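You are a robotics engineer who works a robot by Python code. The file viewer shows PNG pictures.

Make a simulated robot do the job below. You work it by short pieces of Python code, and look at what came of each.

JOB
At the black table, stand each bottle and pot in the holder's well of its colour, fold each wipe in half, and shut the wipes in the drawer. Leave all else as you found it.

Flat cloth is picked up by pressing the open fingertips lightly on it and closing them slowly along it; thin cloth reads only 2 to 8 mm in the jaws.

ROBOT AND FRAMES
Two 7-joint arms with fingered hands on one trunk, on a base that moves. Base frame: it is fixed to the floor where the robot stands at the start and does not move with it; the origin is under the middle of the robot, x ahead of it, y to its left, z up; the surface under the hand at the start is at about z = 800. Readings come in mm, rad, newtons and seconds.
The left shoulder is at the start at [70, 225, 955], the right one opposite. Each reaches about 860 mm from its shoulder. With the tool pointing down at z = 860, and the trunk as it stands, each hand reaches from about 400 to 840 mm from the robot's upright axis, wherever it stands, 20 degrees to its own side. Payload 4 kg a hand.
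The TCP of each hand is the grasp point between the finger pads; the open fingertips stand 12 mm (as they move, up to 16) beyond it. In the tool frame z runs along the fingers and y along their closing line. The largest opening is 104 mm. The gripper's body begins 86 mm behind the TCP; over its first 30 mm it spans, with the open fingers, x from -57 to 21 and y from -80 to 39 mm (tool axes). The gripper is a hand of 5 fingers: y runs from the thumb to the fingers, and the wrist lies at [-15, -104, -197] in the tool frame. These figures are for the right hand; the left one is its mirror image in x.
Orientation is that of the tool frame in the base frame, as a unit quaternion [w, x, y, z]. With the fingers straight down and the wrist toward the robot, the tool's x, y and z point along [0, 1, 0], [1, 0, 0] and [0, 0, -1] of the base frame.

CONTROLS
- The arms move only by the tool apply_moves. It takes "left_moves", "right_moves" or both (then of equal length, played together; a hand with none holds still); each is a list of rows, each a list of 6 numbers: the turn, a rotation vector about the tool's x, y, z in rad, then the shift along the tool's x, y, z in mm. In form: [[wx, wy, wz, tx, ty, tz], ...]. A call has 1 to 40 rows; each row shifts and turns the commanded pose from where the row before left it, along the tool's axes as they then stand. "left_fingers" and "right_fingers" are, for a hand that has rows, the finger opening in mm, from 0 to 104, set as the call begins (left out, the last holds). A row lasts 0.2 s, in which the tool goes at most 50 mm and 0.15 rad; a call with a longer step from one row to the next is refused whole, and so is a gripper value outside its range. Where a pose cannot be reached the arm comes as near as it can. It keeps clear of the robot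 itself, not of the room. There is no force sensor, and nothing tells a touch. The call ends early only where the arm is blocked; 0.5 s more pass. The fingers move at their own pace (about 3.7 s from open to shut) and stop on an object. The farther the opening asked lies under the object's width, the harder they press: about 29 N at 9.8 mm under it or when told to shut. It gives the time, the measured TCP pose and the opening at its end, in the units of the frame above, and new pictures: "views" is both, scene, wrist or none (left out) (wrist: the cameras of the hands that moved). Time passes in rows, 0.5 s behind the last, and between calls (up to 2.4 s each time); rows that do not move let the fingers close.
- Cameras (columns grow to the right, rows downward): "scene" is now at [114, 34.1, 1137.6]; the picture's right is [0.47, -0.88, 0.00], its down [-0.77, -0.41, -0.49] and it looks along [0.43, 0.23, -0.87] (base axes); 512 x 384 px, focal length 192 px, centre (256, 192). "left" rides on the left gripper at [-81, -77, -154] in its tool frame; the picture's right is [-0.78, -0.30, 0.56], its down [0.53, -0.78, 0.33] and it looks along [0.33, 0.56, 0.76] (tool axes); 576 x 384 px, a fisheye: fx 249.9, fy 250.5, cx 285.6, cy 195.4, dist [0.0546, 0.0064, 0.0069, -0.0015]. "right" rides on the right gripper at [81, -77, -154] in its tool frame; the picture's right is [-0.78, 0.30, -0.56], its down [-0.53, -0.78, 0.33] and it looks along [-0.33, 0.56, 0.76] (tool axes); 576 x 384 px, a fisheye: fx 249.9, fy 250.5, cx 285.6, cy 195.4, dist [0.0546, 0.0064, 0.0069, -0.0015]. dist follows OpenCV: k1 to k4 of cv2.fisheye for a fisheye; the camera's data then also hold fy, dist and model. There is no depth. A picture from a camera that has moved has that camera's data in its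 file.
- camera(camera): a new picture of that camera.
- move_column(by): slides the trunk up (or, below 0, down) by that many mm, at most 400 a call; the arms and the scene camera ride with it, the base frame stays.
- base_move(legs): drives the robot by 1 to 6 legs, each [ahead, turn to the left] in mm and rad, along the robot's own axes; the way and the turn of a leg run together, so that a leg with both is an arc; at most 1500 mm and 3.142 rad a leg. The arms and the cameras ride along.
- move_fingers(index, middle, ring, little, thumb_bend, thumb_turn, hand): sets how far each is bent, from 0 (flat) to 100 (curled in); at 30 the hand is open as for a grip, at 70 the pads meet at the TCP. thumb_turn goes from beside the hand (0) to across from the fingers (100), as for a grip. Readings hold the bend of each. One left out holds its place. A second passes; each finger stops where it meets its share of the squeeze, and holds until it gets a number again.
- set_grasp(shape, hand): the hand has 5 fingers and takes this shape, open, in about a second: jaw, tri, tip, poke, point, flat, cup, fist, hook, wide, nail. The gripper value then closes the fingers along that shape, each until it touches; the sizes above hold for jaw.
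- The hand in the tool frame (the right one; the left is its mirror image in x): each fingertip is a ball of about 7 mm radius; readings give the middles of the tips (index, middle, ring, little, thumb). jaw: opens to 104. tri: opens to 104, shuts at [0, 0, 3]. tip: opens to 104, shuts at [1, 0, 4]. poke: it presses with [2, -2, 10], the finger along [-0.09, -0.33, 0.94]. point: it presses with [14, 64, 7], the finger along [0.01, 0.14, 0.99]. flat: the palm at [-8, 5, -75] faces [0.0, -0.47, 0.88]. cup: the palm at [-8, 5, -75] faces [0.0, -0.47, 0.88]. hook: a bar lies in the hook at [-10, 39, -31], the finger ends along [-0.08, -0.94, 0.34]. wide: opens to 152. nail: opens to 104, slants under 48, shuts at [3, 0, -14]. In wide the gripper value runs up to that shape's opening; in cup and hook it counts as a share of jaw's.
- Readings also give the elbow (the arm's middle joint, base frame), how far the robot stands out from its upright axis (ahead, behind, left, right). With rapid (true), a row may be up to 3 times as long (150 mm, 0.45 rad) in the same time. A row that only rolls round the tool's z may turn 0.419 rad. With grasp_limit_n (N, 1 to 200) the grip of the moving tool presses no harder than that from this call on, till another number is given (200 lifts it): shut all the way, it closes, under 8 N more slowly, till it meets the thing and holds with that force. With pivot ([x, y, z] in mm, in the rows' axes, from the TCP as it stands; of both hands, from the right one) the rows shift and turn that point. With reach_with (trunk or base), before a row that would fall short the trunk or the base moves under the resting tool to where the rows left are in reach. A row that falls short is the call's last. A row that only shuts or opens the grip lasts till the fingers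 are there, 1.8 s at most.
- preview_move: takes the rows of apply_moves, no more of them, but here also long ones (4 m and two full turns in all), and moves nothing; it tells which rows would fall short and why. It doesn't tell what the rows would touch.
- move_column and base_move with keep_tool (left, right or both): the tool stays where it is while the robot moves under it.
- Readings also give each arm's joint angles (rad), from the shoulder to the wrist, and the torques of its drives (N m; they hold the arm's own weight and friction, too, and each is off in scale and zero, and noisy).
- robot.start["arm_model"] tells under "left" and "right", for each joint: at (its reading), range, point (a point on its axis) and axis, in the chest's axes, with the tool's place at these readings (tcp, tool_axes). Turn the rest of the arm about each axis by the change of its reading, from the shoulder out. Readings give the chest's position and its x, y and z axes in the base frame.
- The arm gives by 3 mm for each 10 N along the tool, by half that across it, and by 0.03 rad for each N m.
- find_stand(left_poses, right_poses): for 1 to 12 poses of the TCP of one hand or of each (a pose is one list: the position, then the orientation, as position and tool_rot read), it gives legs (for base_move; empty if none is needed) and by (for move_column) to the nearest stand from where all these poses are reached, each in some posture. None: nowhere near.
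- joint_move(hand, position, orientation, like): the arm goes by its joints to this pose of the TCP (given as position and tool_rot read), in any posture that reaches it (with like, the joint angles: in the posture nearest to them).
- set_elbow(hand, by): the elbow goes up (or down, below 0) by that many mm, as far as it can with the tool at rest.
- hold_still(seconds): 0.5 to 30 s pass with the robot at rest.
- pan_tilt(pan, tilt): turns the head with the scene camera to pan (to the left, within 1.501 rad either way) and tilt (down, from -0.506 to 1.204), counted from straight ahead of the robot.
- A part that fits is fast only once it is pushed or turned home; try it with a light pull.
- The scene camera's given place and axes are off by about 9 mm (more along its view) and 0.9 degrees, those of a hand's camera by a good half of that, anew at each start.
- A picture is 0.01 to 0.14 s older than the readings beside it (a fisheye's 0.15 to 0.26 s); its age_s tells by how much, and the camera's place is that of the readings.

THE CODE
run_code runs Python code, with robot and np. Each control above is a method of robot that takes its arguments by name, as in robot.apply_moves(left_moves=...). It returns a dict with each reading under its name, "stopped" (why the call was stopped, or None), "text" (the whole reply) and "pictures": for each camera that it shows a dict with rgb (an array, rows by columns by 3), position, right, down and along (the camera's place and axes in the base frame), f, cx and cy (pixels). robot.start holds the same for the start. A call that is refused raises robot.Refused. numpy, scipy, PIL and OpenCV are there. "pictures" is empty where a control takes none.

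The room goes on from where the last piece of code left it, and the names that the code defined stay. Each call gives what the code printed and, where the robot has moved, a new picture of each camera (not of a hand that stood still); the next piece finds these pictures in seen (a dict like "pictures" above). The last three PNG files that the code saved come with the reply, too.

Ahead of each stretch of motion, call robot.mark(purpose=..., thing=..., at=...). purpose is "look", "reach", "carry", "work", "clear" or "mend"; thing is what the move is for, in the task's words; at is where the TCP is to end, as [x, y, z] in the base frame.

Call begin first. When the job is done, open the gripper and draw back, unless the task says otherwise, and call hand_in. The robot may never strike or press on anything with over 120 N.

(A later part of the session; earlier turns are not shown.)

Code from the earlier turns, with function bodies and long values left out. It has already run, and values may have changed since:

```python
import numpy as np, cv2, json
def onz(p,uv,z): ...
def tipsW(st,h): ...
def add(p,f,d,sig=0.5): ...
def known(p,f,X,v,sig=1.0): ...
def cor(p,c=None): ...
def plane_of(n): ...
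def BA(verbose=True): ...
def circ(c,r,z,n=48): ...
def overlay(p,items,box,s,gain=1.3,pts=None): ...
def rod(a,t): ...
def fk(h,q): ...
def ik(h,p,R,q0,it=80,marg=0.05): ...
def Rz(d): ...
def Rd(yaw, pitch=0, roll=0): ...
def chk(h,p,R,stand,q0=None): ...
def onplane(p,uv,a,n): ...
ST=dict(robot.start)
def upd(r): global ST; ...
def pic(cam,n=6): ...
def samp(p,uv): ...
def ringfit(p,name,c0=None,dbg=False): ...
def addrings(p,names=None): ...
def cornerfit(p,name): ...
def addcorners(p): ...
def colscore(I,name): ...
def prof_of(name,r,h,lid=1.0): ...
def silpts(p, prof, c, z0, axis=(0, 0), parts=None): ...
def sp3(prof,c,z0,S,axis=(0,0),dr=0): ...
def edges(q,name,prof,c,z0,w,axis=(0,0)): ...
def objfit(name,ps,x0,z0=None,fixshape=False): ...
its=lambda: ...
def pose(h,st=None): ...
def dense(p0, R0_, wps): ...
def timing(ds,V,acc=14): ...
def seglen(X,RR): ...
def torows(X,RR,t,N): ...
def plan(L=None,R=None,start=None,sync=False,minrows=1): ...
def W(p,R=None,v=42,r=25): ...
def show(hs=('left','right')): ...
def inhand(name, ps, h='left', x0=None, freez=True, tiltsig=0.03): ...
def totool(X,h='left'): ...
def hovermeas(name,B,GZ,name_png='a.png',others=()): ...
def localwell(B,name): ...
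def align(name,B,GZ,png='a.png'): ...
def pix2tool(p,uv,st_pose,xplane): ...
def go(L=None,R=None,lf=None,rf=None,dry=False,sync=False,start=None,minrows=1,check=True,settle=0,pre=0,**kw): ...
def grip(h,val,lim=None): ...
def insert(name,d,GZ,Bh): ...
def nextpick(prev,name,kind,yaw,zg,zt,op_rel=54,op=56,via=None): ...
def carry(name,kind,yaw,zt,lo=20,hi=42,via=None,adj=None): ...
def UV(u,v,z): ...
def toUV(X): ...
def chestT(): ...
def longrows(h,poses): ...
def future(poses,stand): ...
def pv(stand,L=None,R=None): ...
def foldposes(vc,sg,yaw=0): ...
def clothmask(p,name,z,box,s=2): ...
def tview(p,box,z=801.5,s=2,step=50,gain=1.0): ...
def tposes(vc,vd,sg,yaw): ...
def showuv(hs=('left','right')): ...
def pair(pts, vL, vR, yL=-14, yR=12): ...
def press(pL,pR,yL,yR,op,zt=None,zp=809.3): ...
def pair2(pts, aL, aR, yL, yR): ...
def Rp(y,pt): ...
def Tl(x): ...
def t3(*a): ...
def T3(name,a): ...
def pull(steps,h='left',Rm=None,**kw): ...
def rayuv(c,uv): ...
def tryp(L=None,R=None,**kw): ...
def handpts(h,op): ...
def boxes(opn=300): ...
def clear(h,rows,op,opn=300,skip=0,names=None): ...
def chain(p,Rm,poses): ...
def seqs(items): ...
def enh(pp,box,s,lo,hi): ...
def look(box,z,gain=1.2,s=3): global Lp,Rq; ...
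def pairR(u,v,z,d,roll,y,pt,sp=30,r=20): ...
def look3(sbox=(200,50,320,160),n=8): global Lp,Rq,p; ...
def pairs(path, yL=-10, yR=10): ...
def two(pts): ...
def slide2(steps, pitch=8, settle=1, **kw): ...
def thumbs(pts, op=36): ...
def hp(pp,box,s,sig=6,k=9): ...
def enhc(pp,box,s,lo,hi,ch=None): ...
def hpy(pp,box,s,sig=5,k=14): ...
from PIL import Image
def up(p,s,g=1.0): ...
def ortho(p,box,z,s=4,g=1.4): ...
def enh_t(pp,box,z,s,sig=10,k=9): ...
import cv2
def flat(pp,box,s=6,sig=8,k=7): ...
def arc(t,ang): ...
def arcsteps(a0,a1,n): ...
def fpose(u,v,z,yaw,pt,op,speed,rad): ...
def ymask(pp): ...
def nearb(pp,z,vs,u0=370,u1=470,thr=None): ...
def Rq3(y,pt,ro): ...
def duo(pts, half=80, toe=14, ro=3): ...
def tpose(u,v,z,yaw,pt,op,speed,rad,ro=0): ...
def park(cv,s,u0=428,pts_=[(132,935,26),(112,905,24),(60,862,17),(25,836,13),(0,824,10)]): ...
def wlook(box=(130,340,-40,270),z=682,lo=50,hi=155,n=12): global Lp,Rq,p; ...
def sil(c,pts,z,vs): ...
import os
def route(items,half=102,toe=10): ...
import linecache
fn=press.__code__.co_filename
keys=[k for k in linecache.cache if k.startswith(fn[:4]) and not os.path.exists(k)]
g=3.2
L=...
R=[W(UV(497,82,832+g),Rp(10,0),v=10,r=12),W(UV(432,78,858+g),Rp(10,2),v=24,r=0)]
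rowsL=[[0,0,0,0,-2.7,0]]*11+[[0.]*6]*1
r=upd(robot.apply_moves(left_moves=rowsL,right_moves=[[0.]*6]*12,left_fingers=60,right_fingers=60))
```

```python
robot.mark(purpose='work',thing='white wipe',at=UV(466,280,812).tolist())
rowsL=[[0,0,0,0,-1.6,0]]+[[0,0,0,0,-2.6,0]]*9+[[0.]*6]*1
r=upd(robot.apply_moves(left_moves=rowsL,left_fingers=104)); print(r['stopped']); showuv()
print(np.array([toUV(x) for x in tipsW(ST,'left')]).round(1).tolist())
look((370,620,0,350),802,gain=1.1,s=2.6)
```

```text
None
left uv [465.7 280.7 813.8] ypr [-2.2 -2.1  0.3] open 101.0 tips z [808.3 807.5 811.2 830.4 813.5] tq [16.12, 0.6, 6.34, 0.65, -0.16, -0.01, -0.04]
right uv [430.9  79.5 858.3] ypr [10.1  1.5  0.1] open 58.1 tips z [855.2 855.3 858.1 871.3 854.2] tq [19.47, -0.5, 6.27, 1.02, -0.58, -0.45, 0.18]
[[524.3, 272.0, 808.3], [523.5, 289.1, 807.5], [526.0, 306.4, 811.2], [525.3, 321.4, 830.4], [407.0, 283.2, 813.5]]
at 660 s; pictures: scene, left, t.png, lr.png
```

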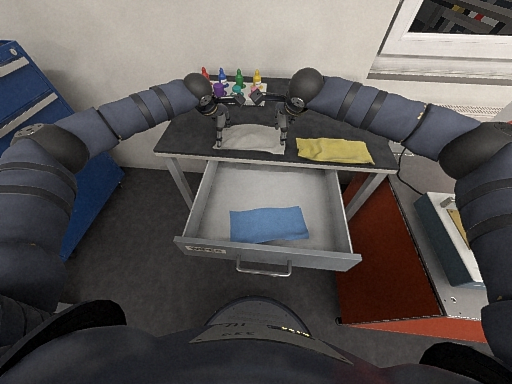

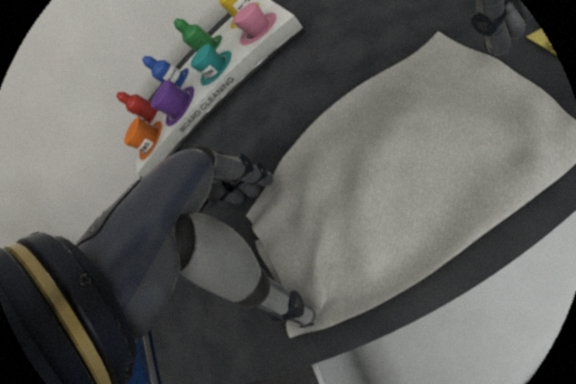

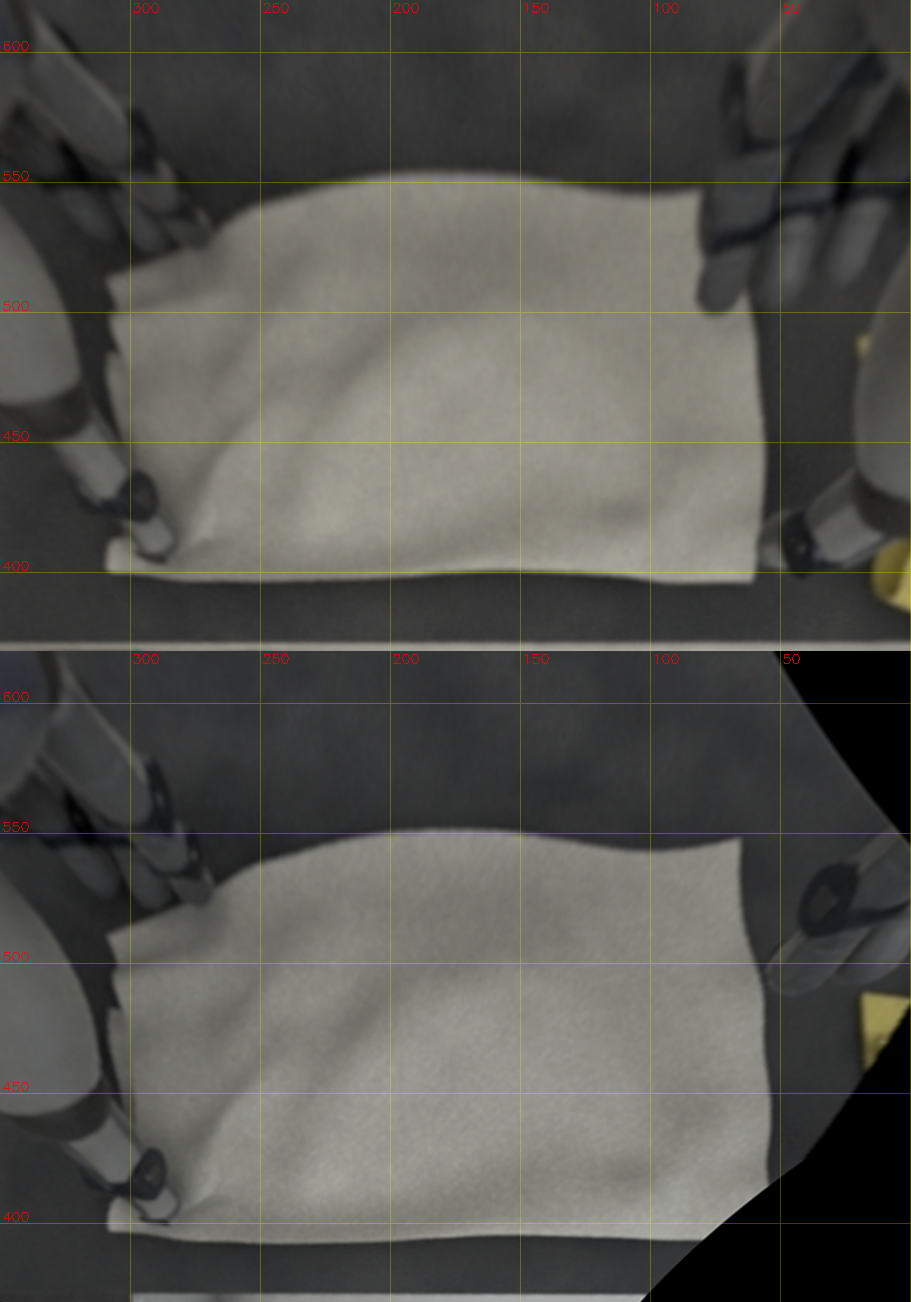

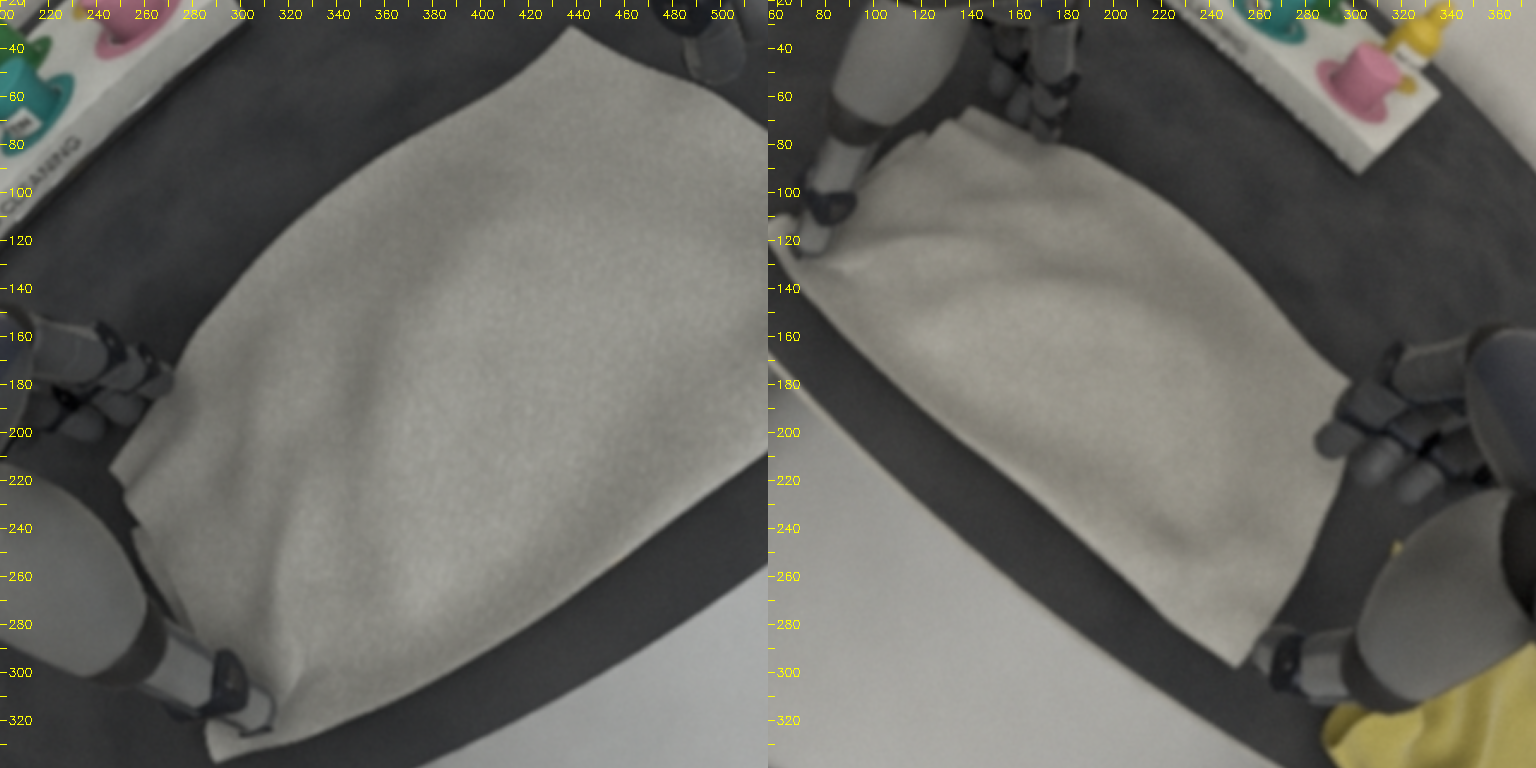

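```python
robot.mark(purpose='reach',thing='white wipe',at=UV(407,283,811.3).tolist())
g=3.6
L=[W(UV(465,281,842+g),Rp(-3,-1),v=14,r=14),W(UV(408,283,846+g),Rp(-8,1.9),v=9,r=0)]
R=[W(UV(417,84,846),Rp(8,1.5),v=6,r=0)]
print(tryp(L,R))
r=go(L,R,lf=40,rf=55,minrows=12); showuv()
look((370,620,0,350),802,gain=1.1,s=2.6)
```

```text
(9, 'every row is in reach')
left [367.8 334.2 848.4] yaw/pitch/roll [-0.2  1.5  0. ] open 41.2 elbow [23.0, 550.0, 1017.0] q [1.4, 0.79, -1.38, 1.71, 0.98, -1.19, 0.84]
right [402.1 137.9 846.3] yaw/pitch/roll [15.5  1.5 -0.4] open 54.5 elbow [195.0, -197.0, 1035.0] q [1.51, 0.34, -1.52, 1.5, -2.22, 1.26, -2.04]
t 662.6 base [-229.5, 71.3, 0.132] chest z 1053.3
left uv [408.3 283.3 848.4] ypr [-7.7  1.5  0. ] open 41.2 tips z [845.  845.2 849.1 860.9 845.7] tq [16.32, 0.33, 7.74, 0.14, -0.57, 0.61, -0.04]
right uv [416.7  84.2 846.3] ypr [ 8.   1.5 -0.4] open 54.5 tips z [843.1 842.7 845.9 859.6 841.5] tq [18.65, 0.15, 6.35, 1.17, -0.62, -0.32, 0.19]
at 663 s; pictures: scene, right, left, t.png, lr.png
```

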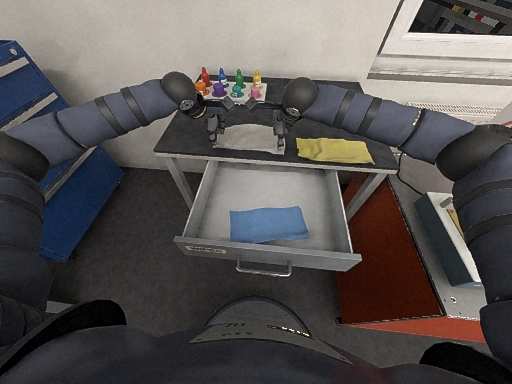

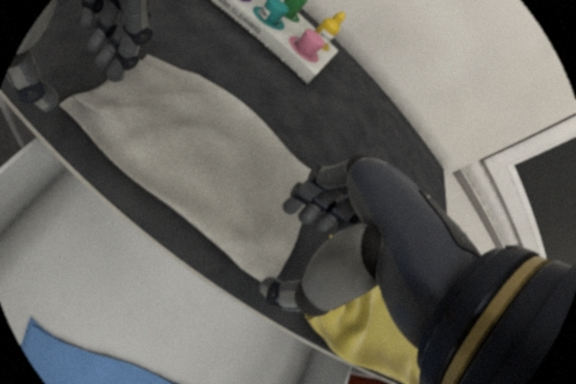

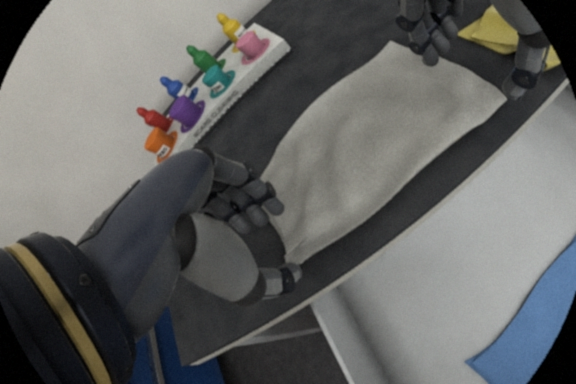

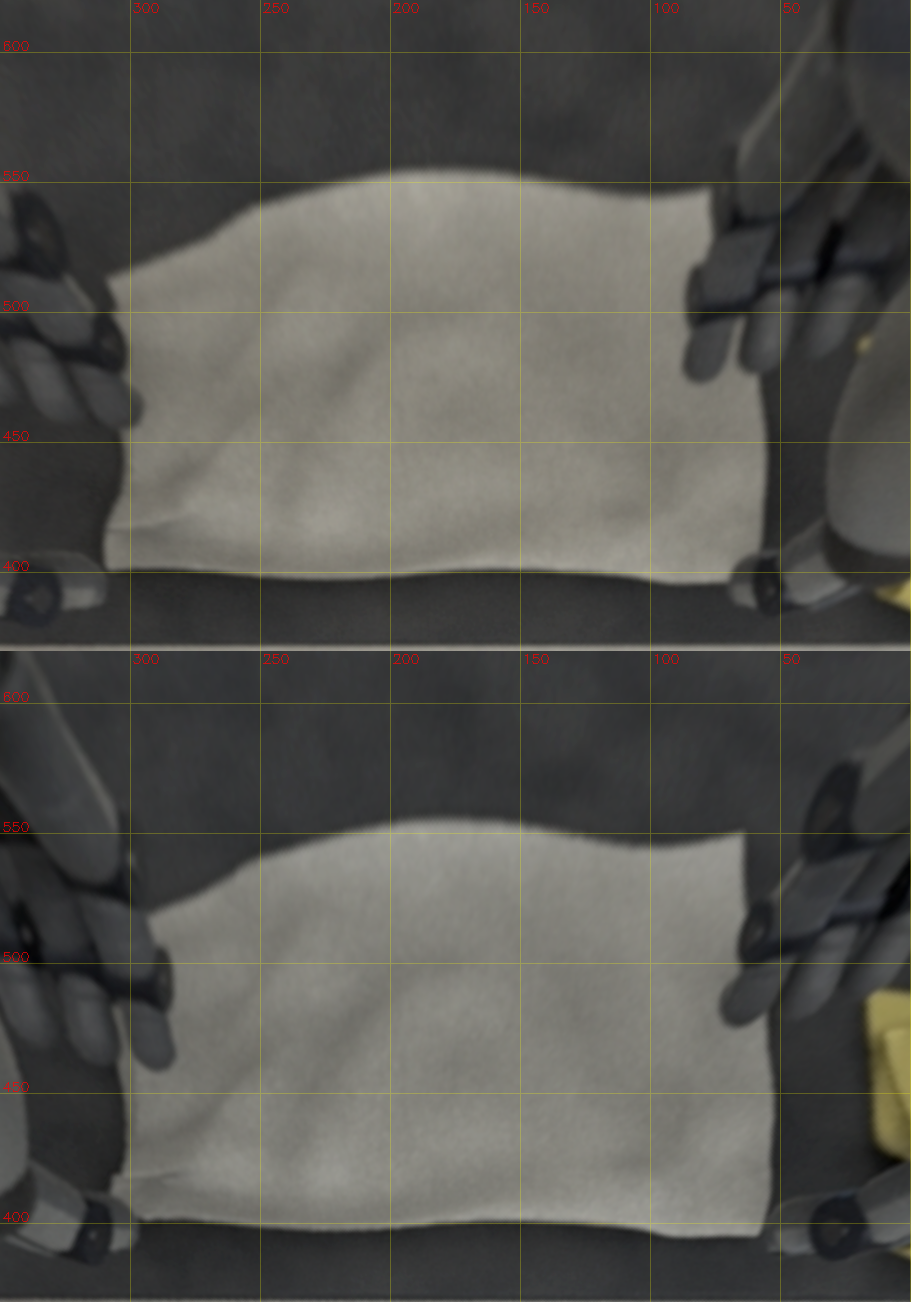

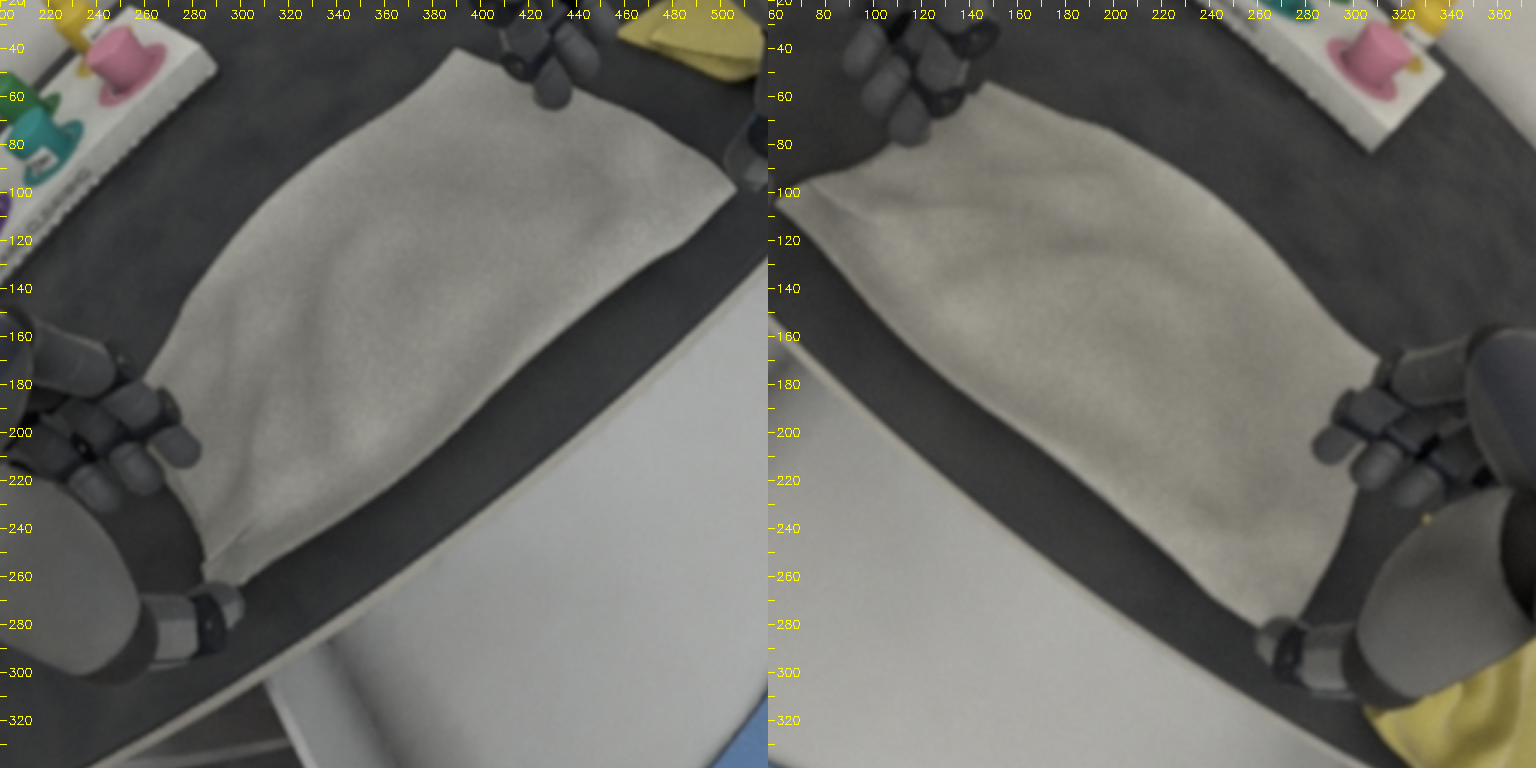

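```python
Lp=pic('left',16); Rq=pic('right',16); p=pic('scene',12)
a=np.hstack([enhc(Lp,(265,205,345,275),10,80,150),enhc(Rq,(50,65,130,135),10,70,150)])
Image.fromarray(a).save('lr2.png')
Image.fromarray(enhc(p,(205,115,295,165),16,90,200)).save('s.png')
cL,cR=cor(Lp),cor(Rq)
T3('pleat tip',[(cL,(285,253.5)),(cR,(74,95.5))])
```

```text
pleat tip [411.5 297.7 815.7] [[0.3, 0.2], [0.2, -0.3]]
at 663 s; pictures: lr2.png, s.png
```

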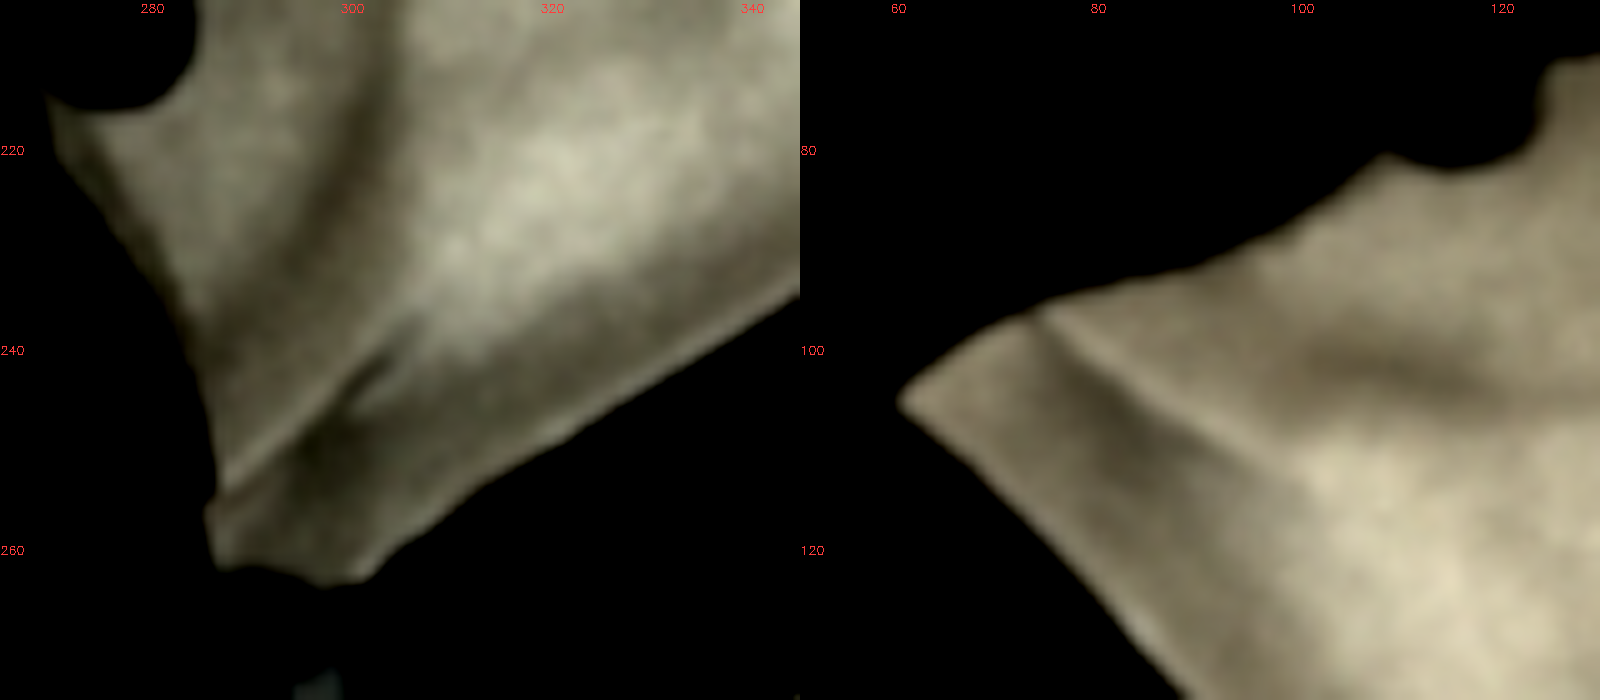

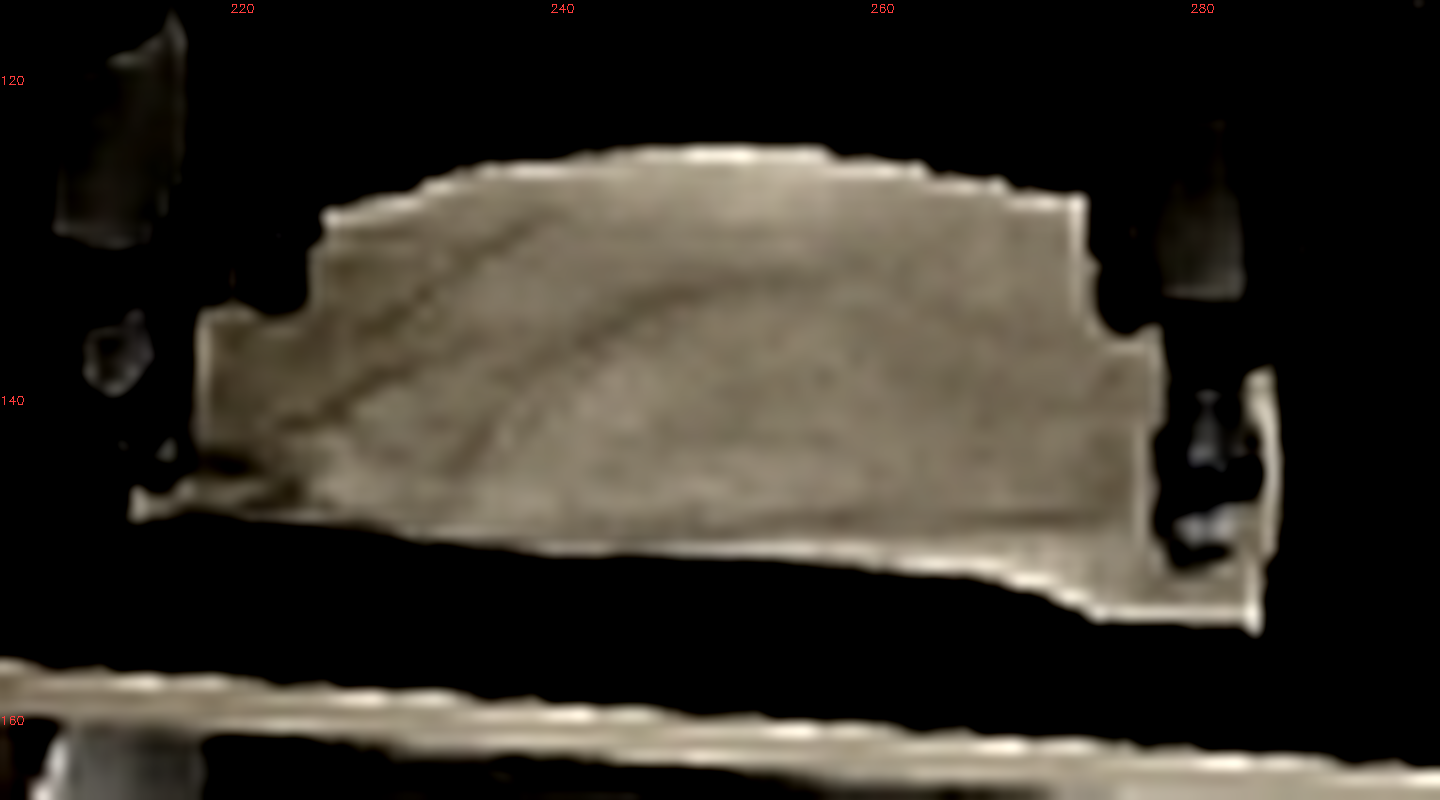

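```python
robot.mark(purpose='reach',thing='white wipe',at=UV(416.6,283.5,813.3).tolist())
L=[W(UV(416.6,283.5,830),Rp(-8,-1.5),v=12,r=3),W(UV(416.6,283.5,813.3),Rp(-8,-1.5),v=6,r=0)]
R=[W(UV(438.7,85,830),Rp(8,1),v=12,r=3),W(UV(438.7,85,811.5),Rp(8,1),v=6,r=0)]
print(tryp(L,R,sync=True))
r=go(L,R,sync=True,lf=24,rf=38,settle=1); showuv()
for h in ('left','right'): print(h,np.array([toUV(x) for x in tipsW(ST,h)]).round(1).tolist())
Lp=pic('left',12); Rq=pic('right',12)
a=np.hstack([enhc(Lp,(410,20,550,120),5.7,30,160),enhc(Rq,(25,25,165,125),5.7,30,160)])
b=np.hstack([enhc(Rq,(215,200,355,320),5.7,30,160),enhc(Lp,(220,195,360,315),5.7,30,160)])
Image.fromarray(np.vstack([a,b])).save('lr2.png')
```

```text
(6, 'every row is in reach')
left [375.5 335.1 814.1] yaw/pitch/roll [-0.7 -1.2 -0.3] open 18.2 elbow [30.0, 542.0, 1008.0] q [1.37, 0.76, -1.41, 1.62, 1.0, -1.14, 0.8]
right [423.5 141.5 813.7] yaw/pitch/roll [15.5  1.  -0.2] open 38.9 elbow [195.0, -184.0, 1020.0] q [1.46, 0.3, -1.55, 1.38, -2.24, 1.18, -2.08]
t 664.5 base [-229.5, 71.3, 0.132] chest z 1055.3
left uv [416.  283.2 814.1] ypr [-8.2 -1.2 -0.3] open 18.2 tips z [809.8 809.6 812.2 825.4 811.9] tq [17.05, 1.0, 7.52, 0.62, -0.49, 0.46, 0.01]
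right uv [438.3  85.  813.7] ypr [ 8.   1.  -0.2] open 38.9 tips z [810.2 810.  812.8 826.3 809.9] tq [17.53, -0.9, 4.55, 0.73, -0.18, -0.03, 0.07]
left [[429.9, 274.7, 809.8], [432.4, 291.8, 809.6], [431.6, 309.7, 812.2], [436.3, 323.5, 825.4], [401.0, 284.2, 811.9]]
right [[463.4, 95.1, 810.2], [466.0, 78.3, 810.0], [469.0, 61.0, 812.8], [473.1, 46.5, 826.3], [412.7, 81.9, 809.9]]
at 664 s; pictures: scene, right, left, lr2.png
```

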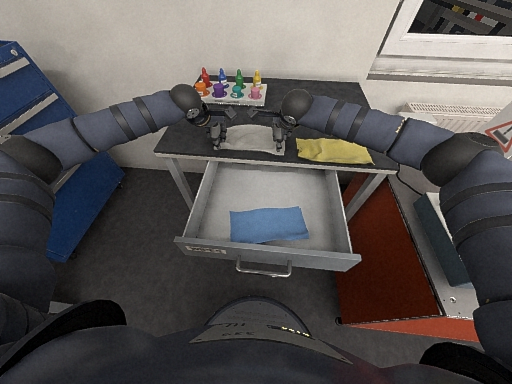

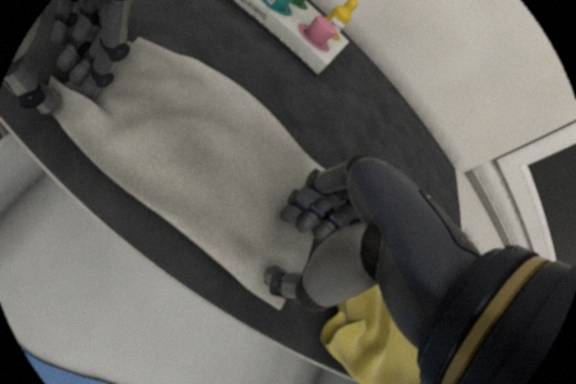

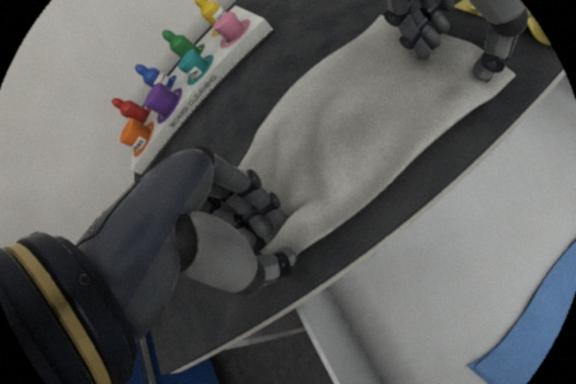

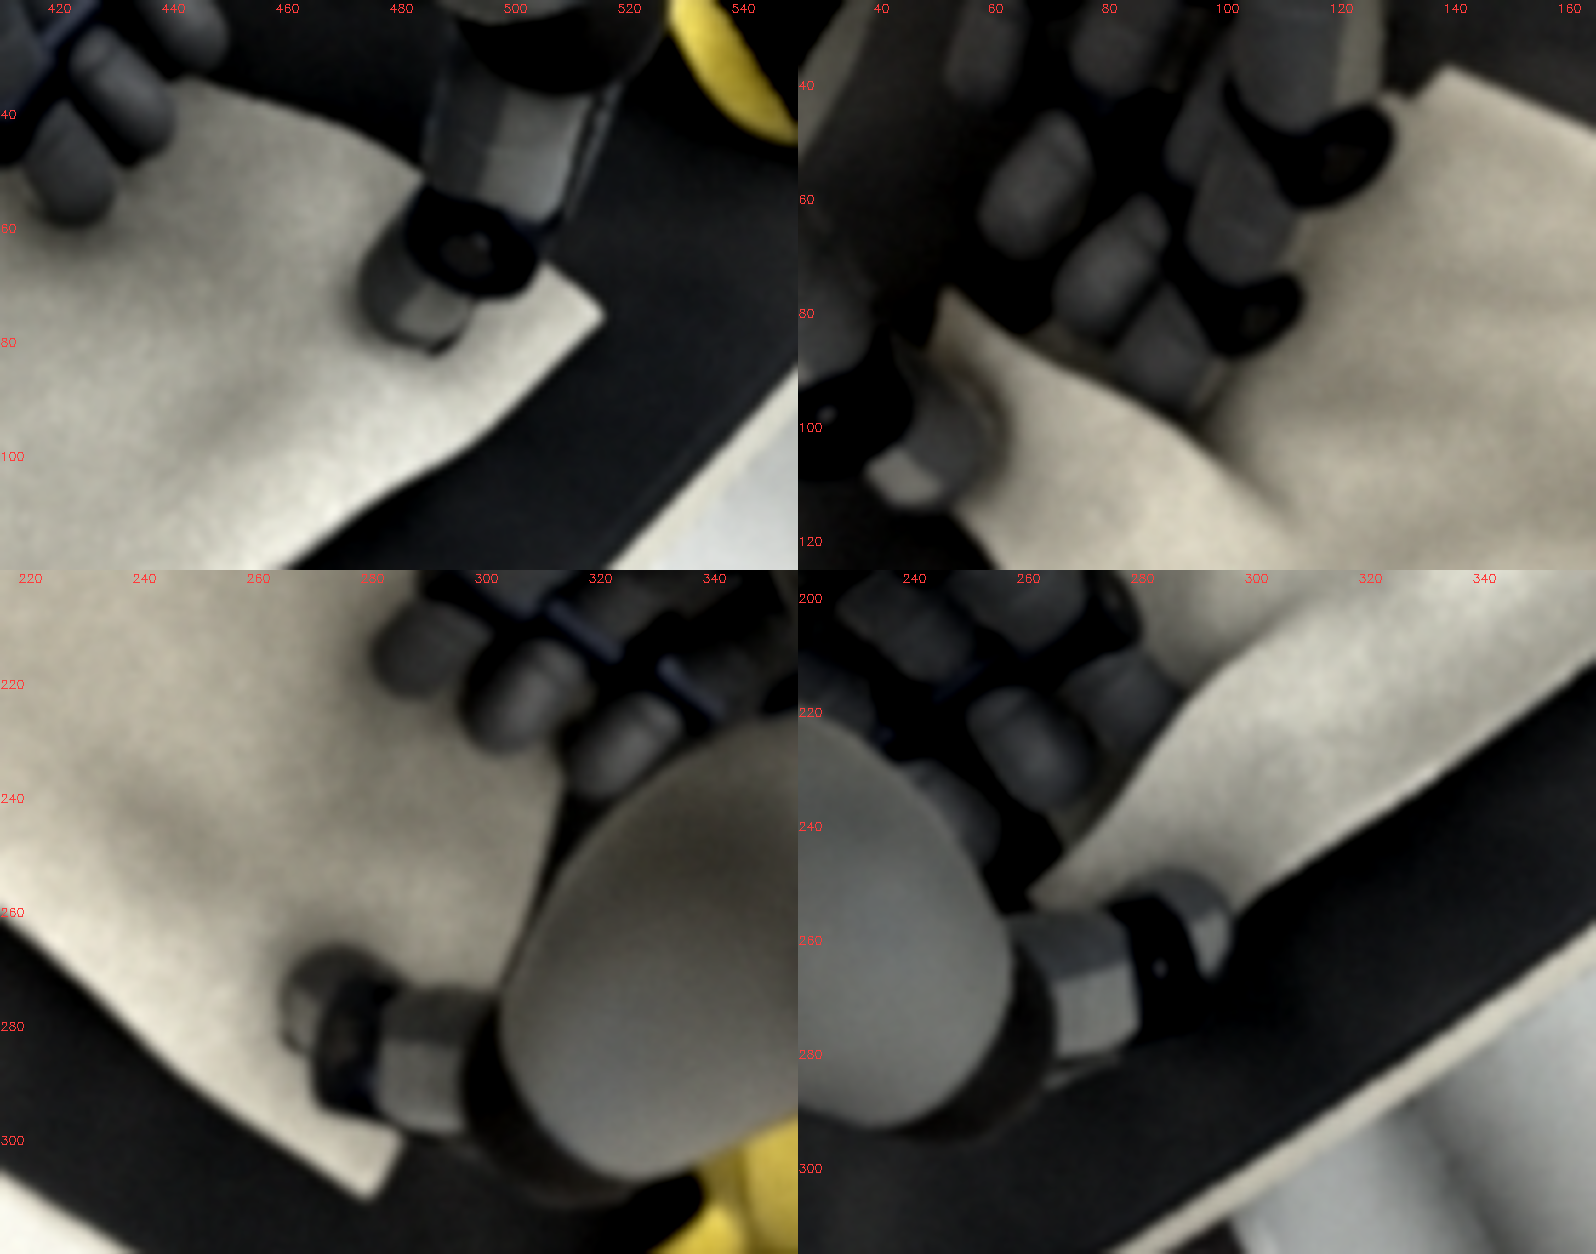

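```python
cL,cR=cor(Lp),cor(Rq)
T3('fin tip',[(cL,(260,251)),(cR,(51.5,75.5))])
T3('right crest tip',[(cL,(515.5,75.5)),(cR,(279.5,310))])
print('top left corner',toUV(onz(cR,np.array([138.5,36.]),801)))
a=tview(Rq,(370,620,0,350),z=802,s=2.6,gain=1.1); b=tview(Lp,(370,620,0,350),z=802,s=2.6,gain=1.1)
Image.fromarray(np.vstack([a,b]).astype(np.uint8)).save('t3.png')
```

```text
fin tip [416.3 299.5 817. ] [[-0.1, -0.0], [-0.0, 0.1]]
right crest tip [396.8  58.2 798.5] [[-0.2, -0.1], [-0.0, 0.2]]
top left corner [514.9 310.  801. ]
at 664 s; pictures: t3.png
```

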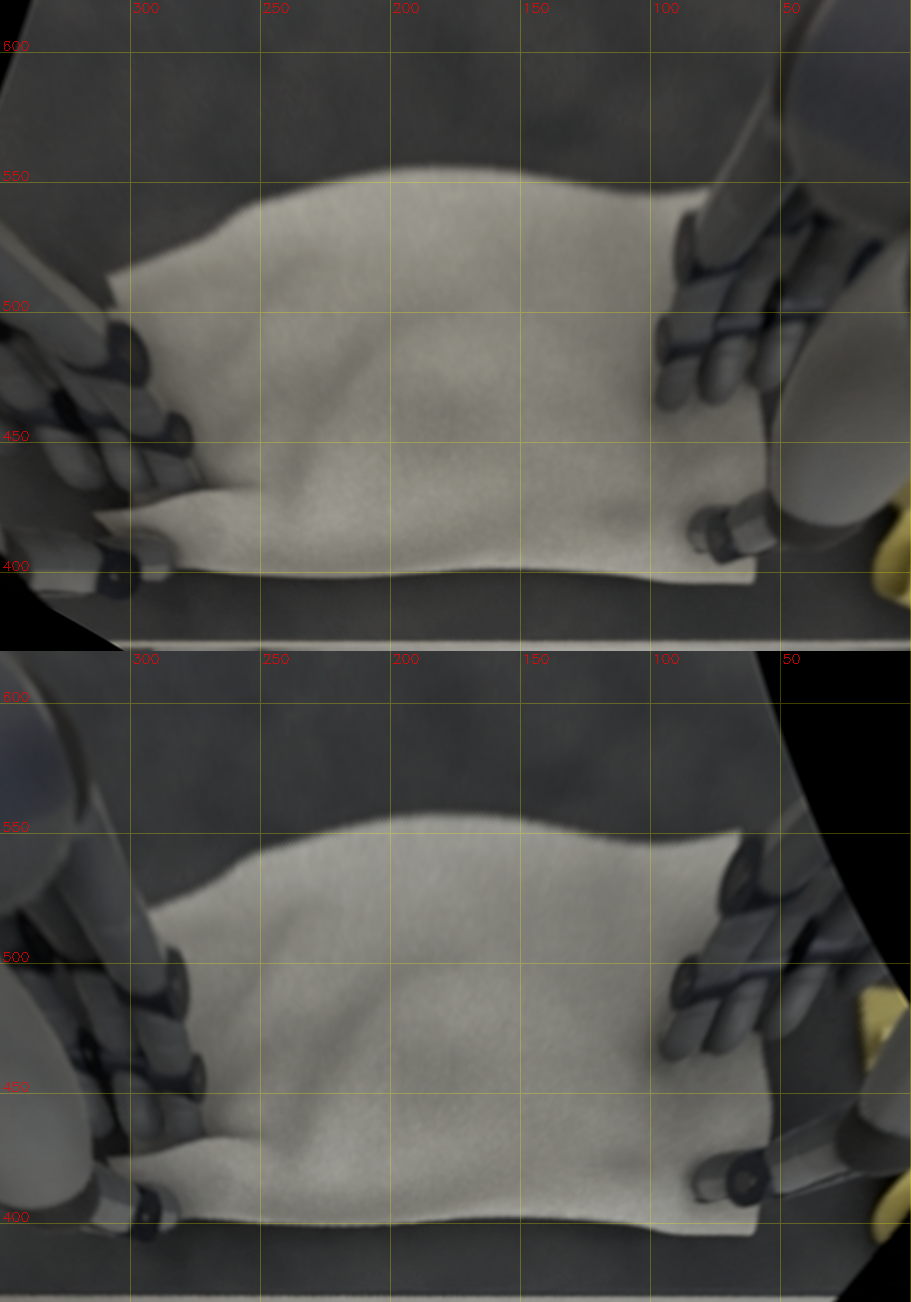

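```python
Rq=pic('right',20); Lp=pic('left',20); p=pic('scene',16)
def hpf(pp,box,s,k=9,sig=7):
    a=np.array(pp['rgb'],np.float32); g=a.mean(2); m=cv2.erode((g>95).astype(np.float32),np.ones((3,3)))
    b=cv2.GaussianBlur(g*m,(0,0),sig)/(cv2.GaussianBlur(m,(0,0),sig)+1e-3)
    d=np.clip(128+k*(cv2.GaussianBlur(g,(0,0),0.6)-b),0,255)*m+(1-m)*g*0.6
    return enhc({'rgb':np.dstack([d]*3)},box,s,0,255)
Image.fromarray(np.hstack([hpf(Rq,(40,20,240,170),4),hpf(Lp,(220,90,420,240),4)])).save('lr2.png')
Image.fromarray(np.hstack([enhc(Rq,(110,20,210,100),8,80,150),hpf(p,(205,115,255,155),16,k=5,sig=4)])).save('s.png')
```

```text
at 664 s; pictures: lr2.png, s.png
```

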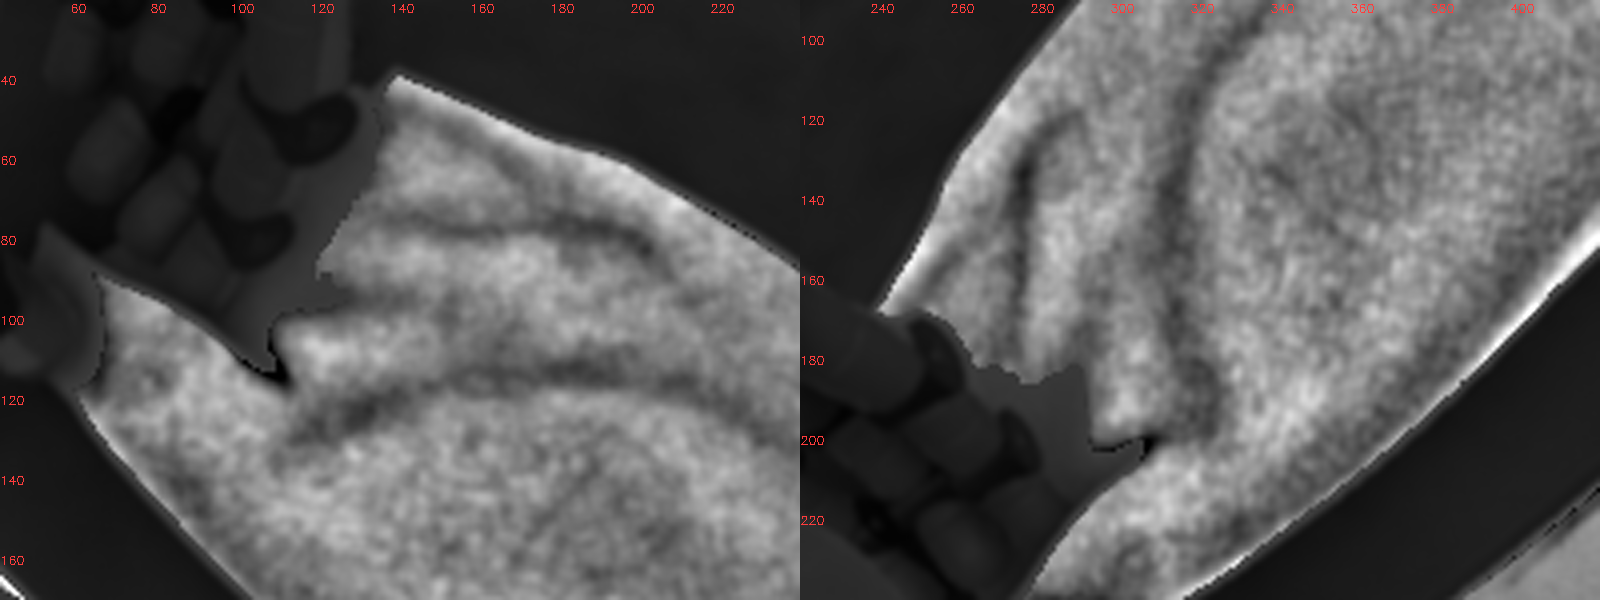

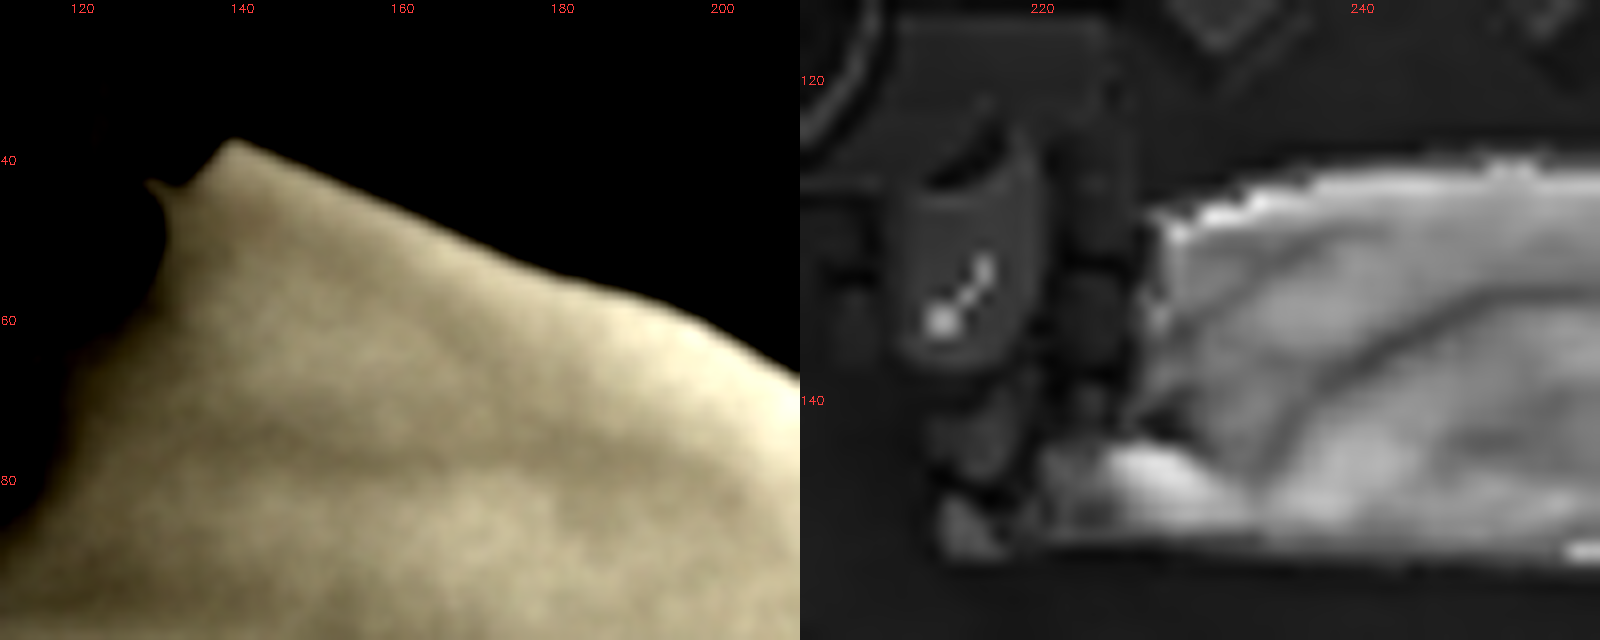

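```python
robot.mark(purpose='work',thing='white wipe',at=UV(416,283,813).tolist())
rows=[[0.]*6]*10
r=upd(robot.apply_moves(left_moves=rows,right_moves=rows,left_fingers=0,right_fingers=0,grasp_limit_n=25)); print(r['stopped']); showuv()
print(ST['left_fingertips'],ST['right_fingertips'])
look((370,620,0,350),802,gain=1.1,s=2.6)
```

```text
None
left uv [415.7 283.3 814.5] ypr [-8.2 -1.2 -0.3] open 1.3 tips z [810.  812.9 813.2 826.7 814.7] tq [15.75, 1.52, 6.83, 0.4, -0.36, 0.3, -0.07]
right uv [438.2  86.  813.3] ypr [ 8.   1.1 -0.3] open 0.0 tips z [809.6 808.5 813.6 825.  810.8] tq [16.87, 0.41, 4.7, 0.8, -0.57, -0.08, 0.08]
[[-2.1, 10.7, 4.3], [10.7, 0.9, 1.5], [27.9, 1.6, 1.1], [43.1, 3.8, -12.5], [-2.5, -2.5, -0.1]] [[5.9, -0.8, 3.7], [-10.1, -1.0, 4.8], [-27.4, 0.3, -0.1], [-42.8, 1.7, -11.4], [-0.9, -11.7, 2.3]]
at 667 s; pictures: scene, right, left, t.png, lr.png
```

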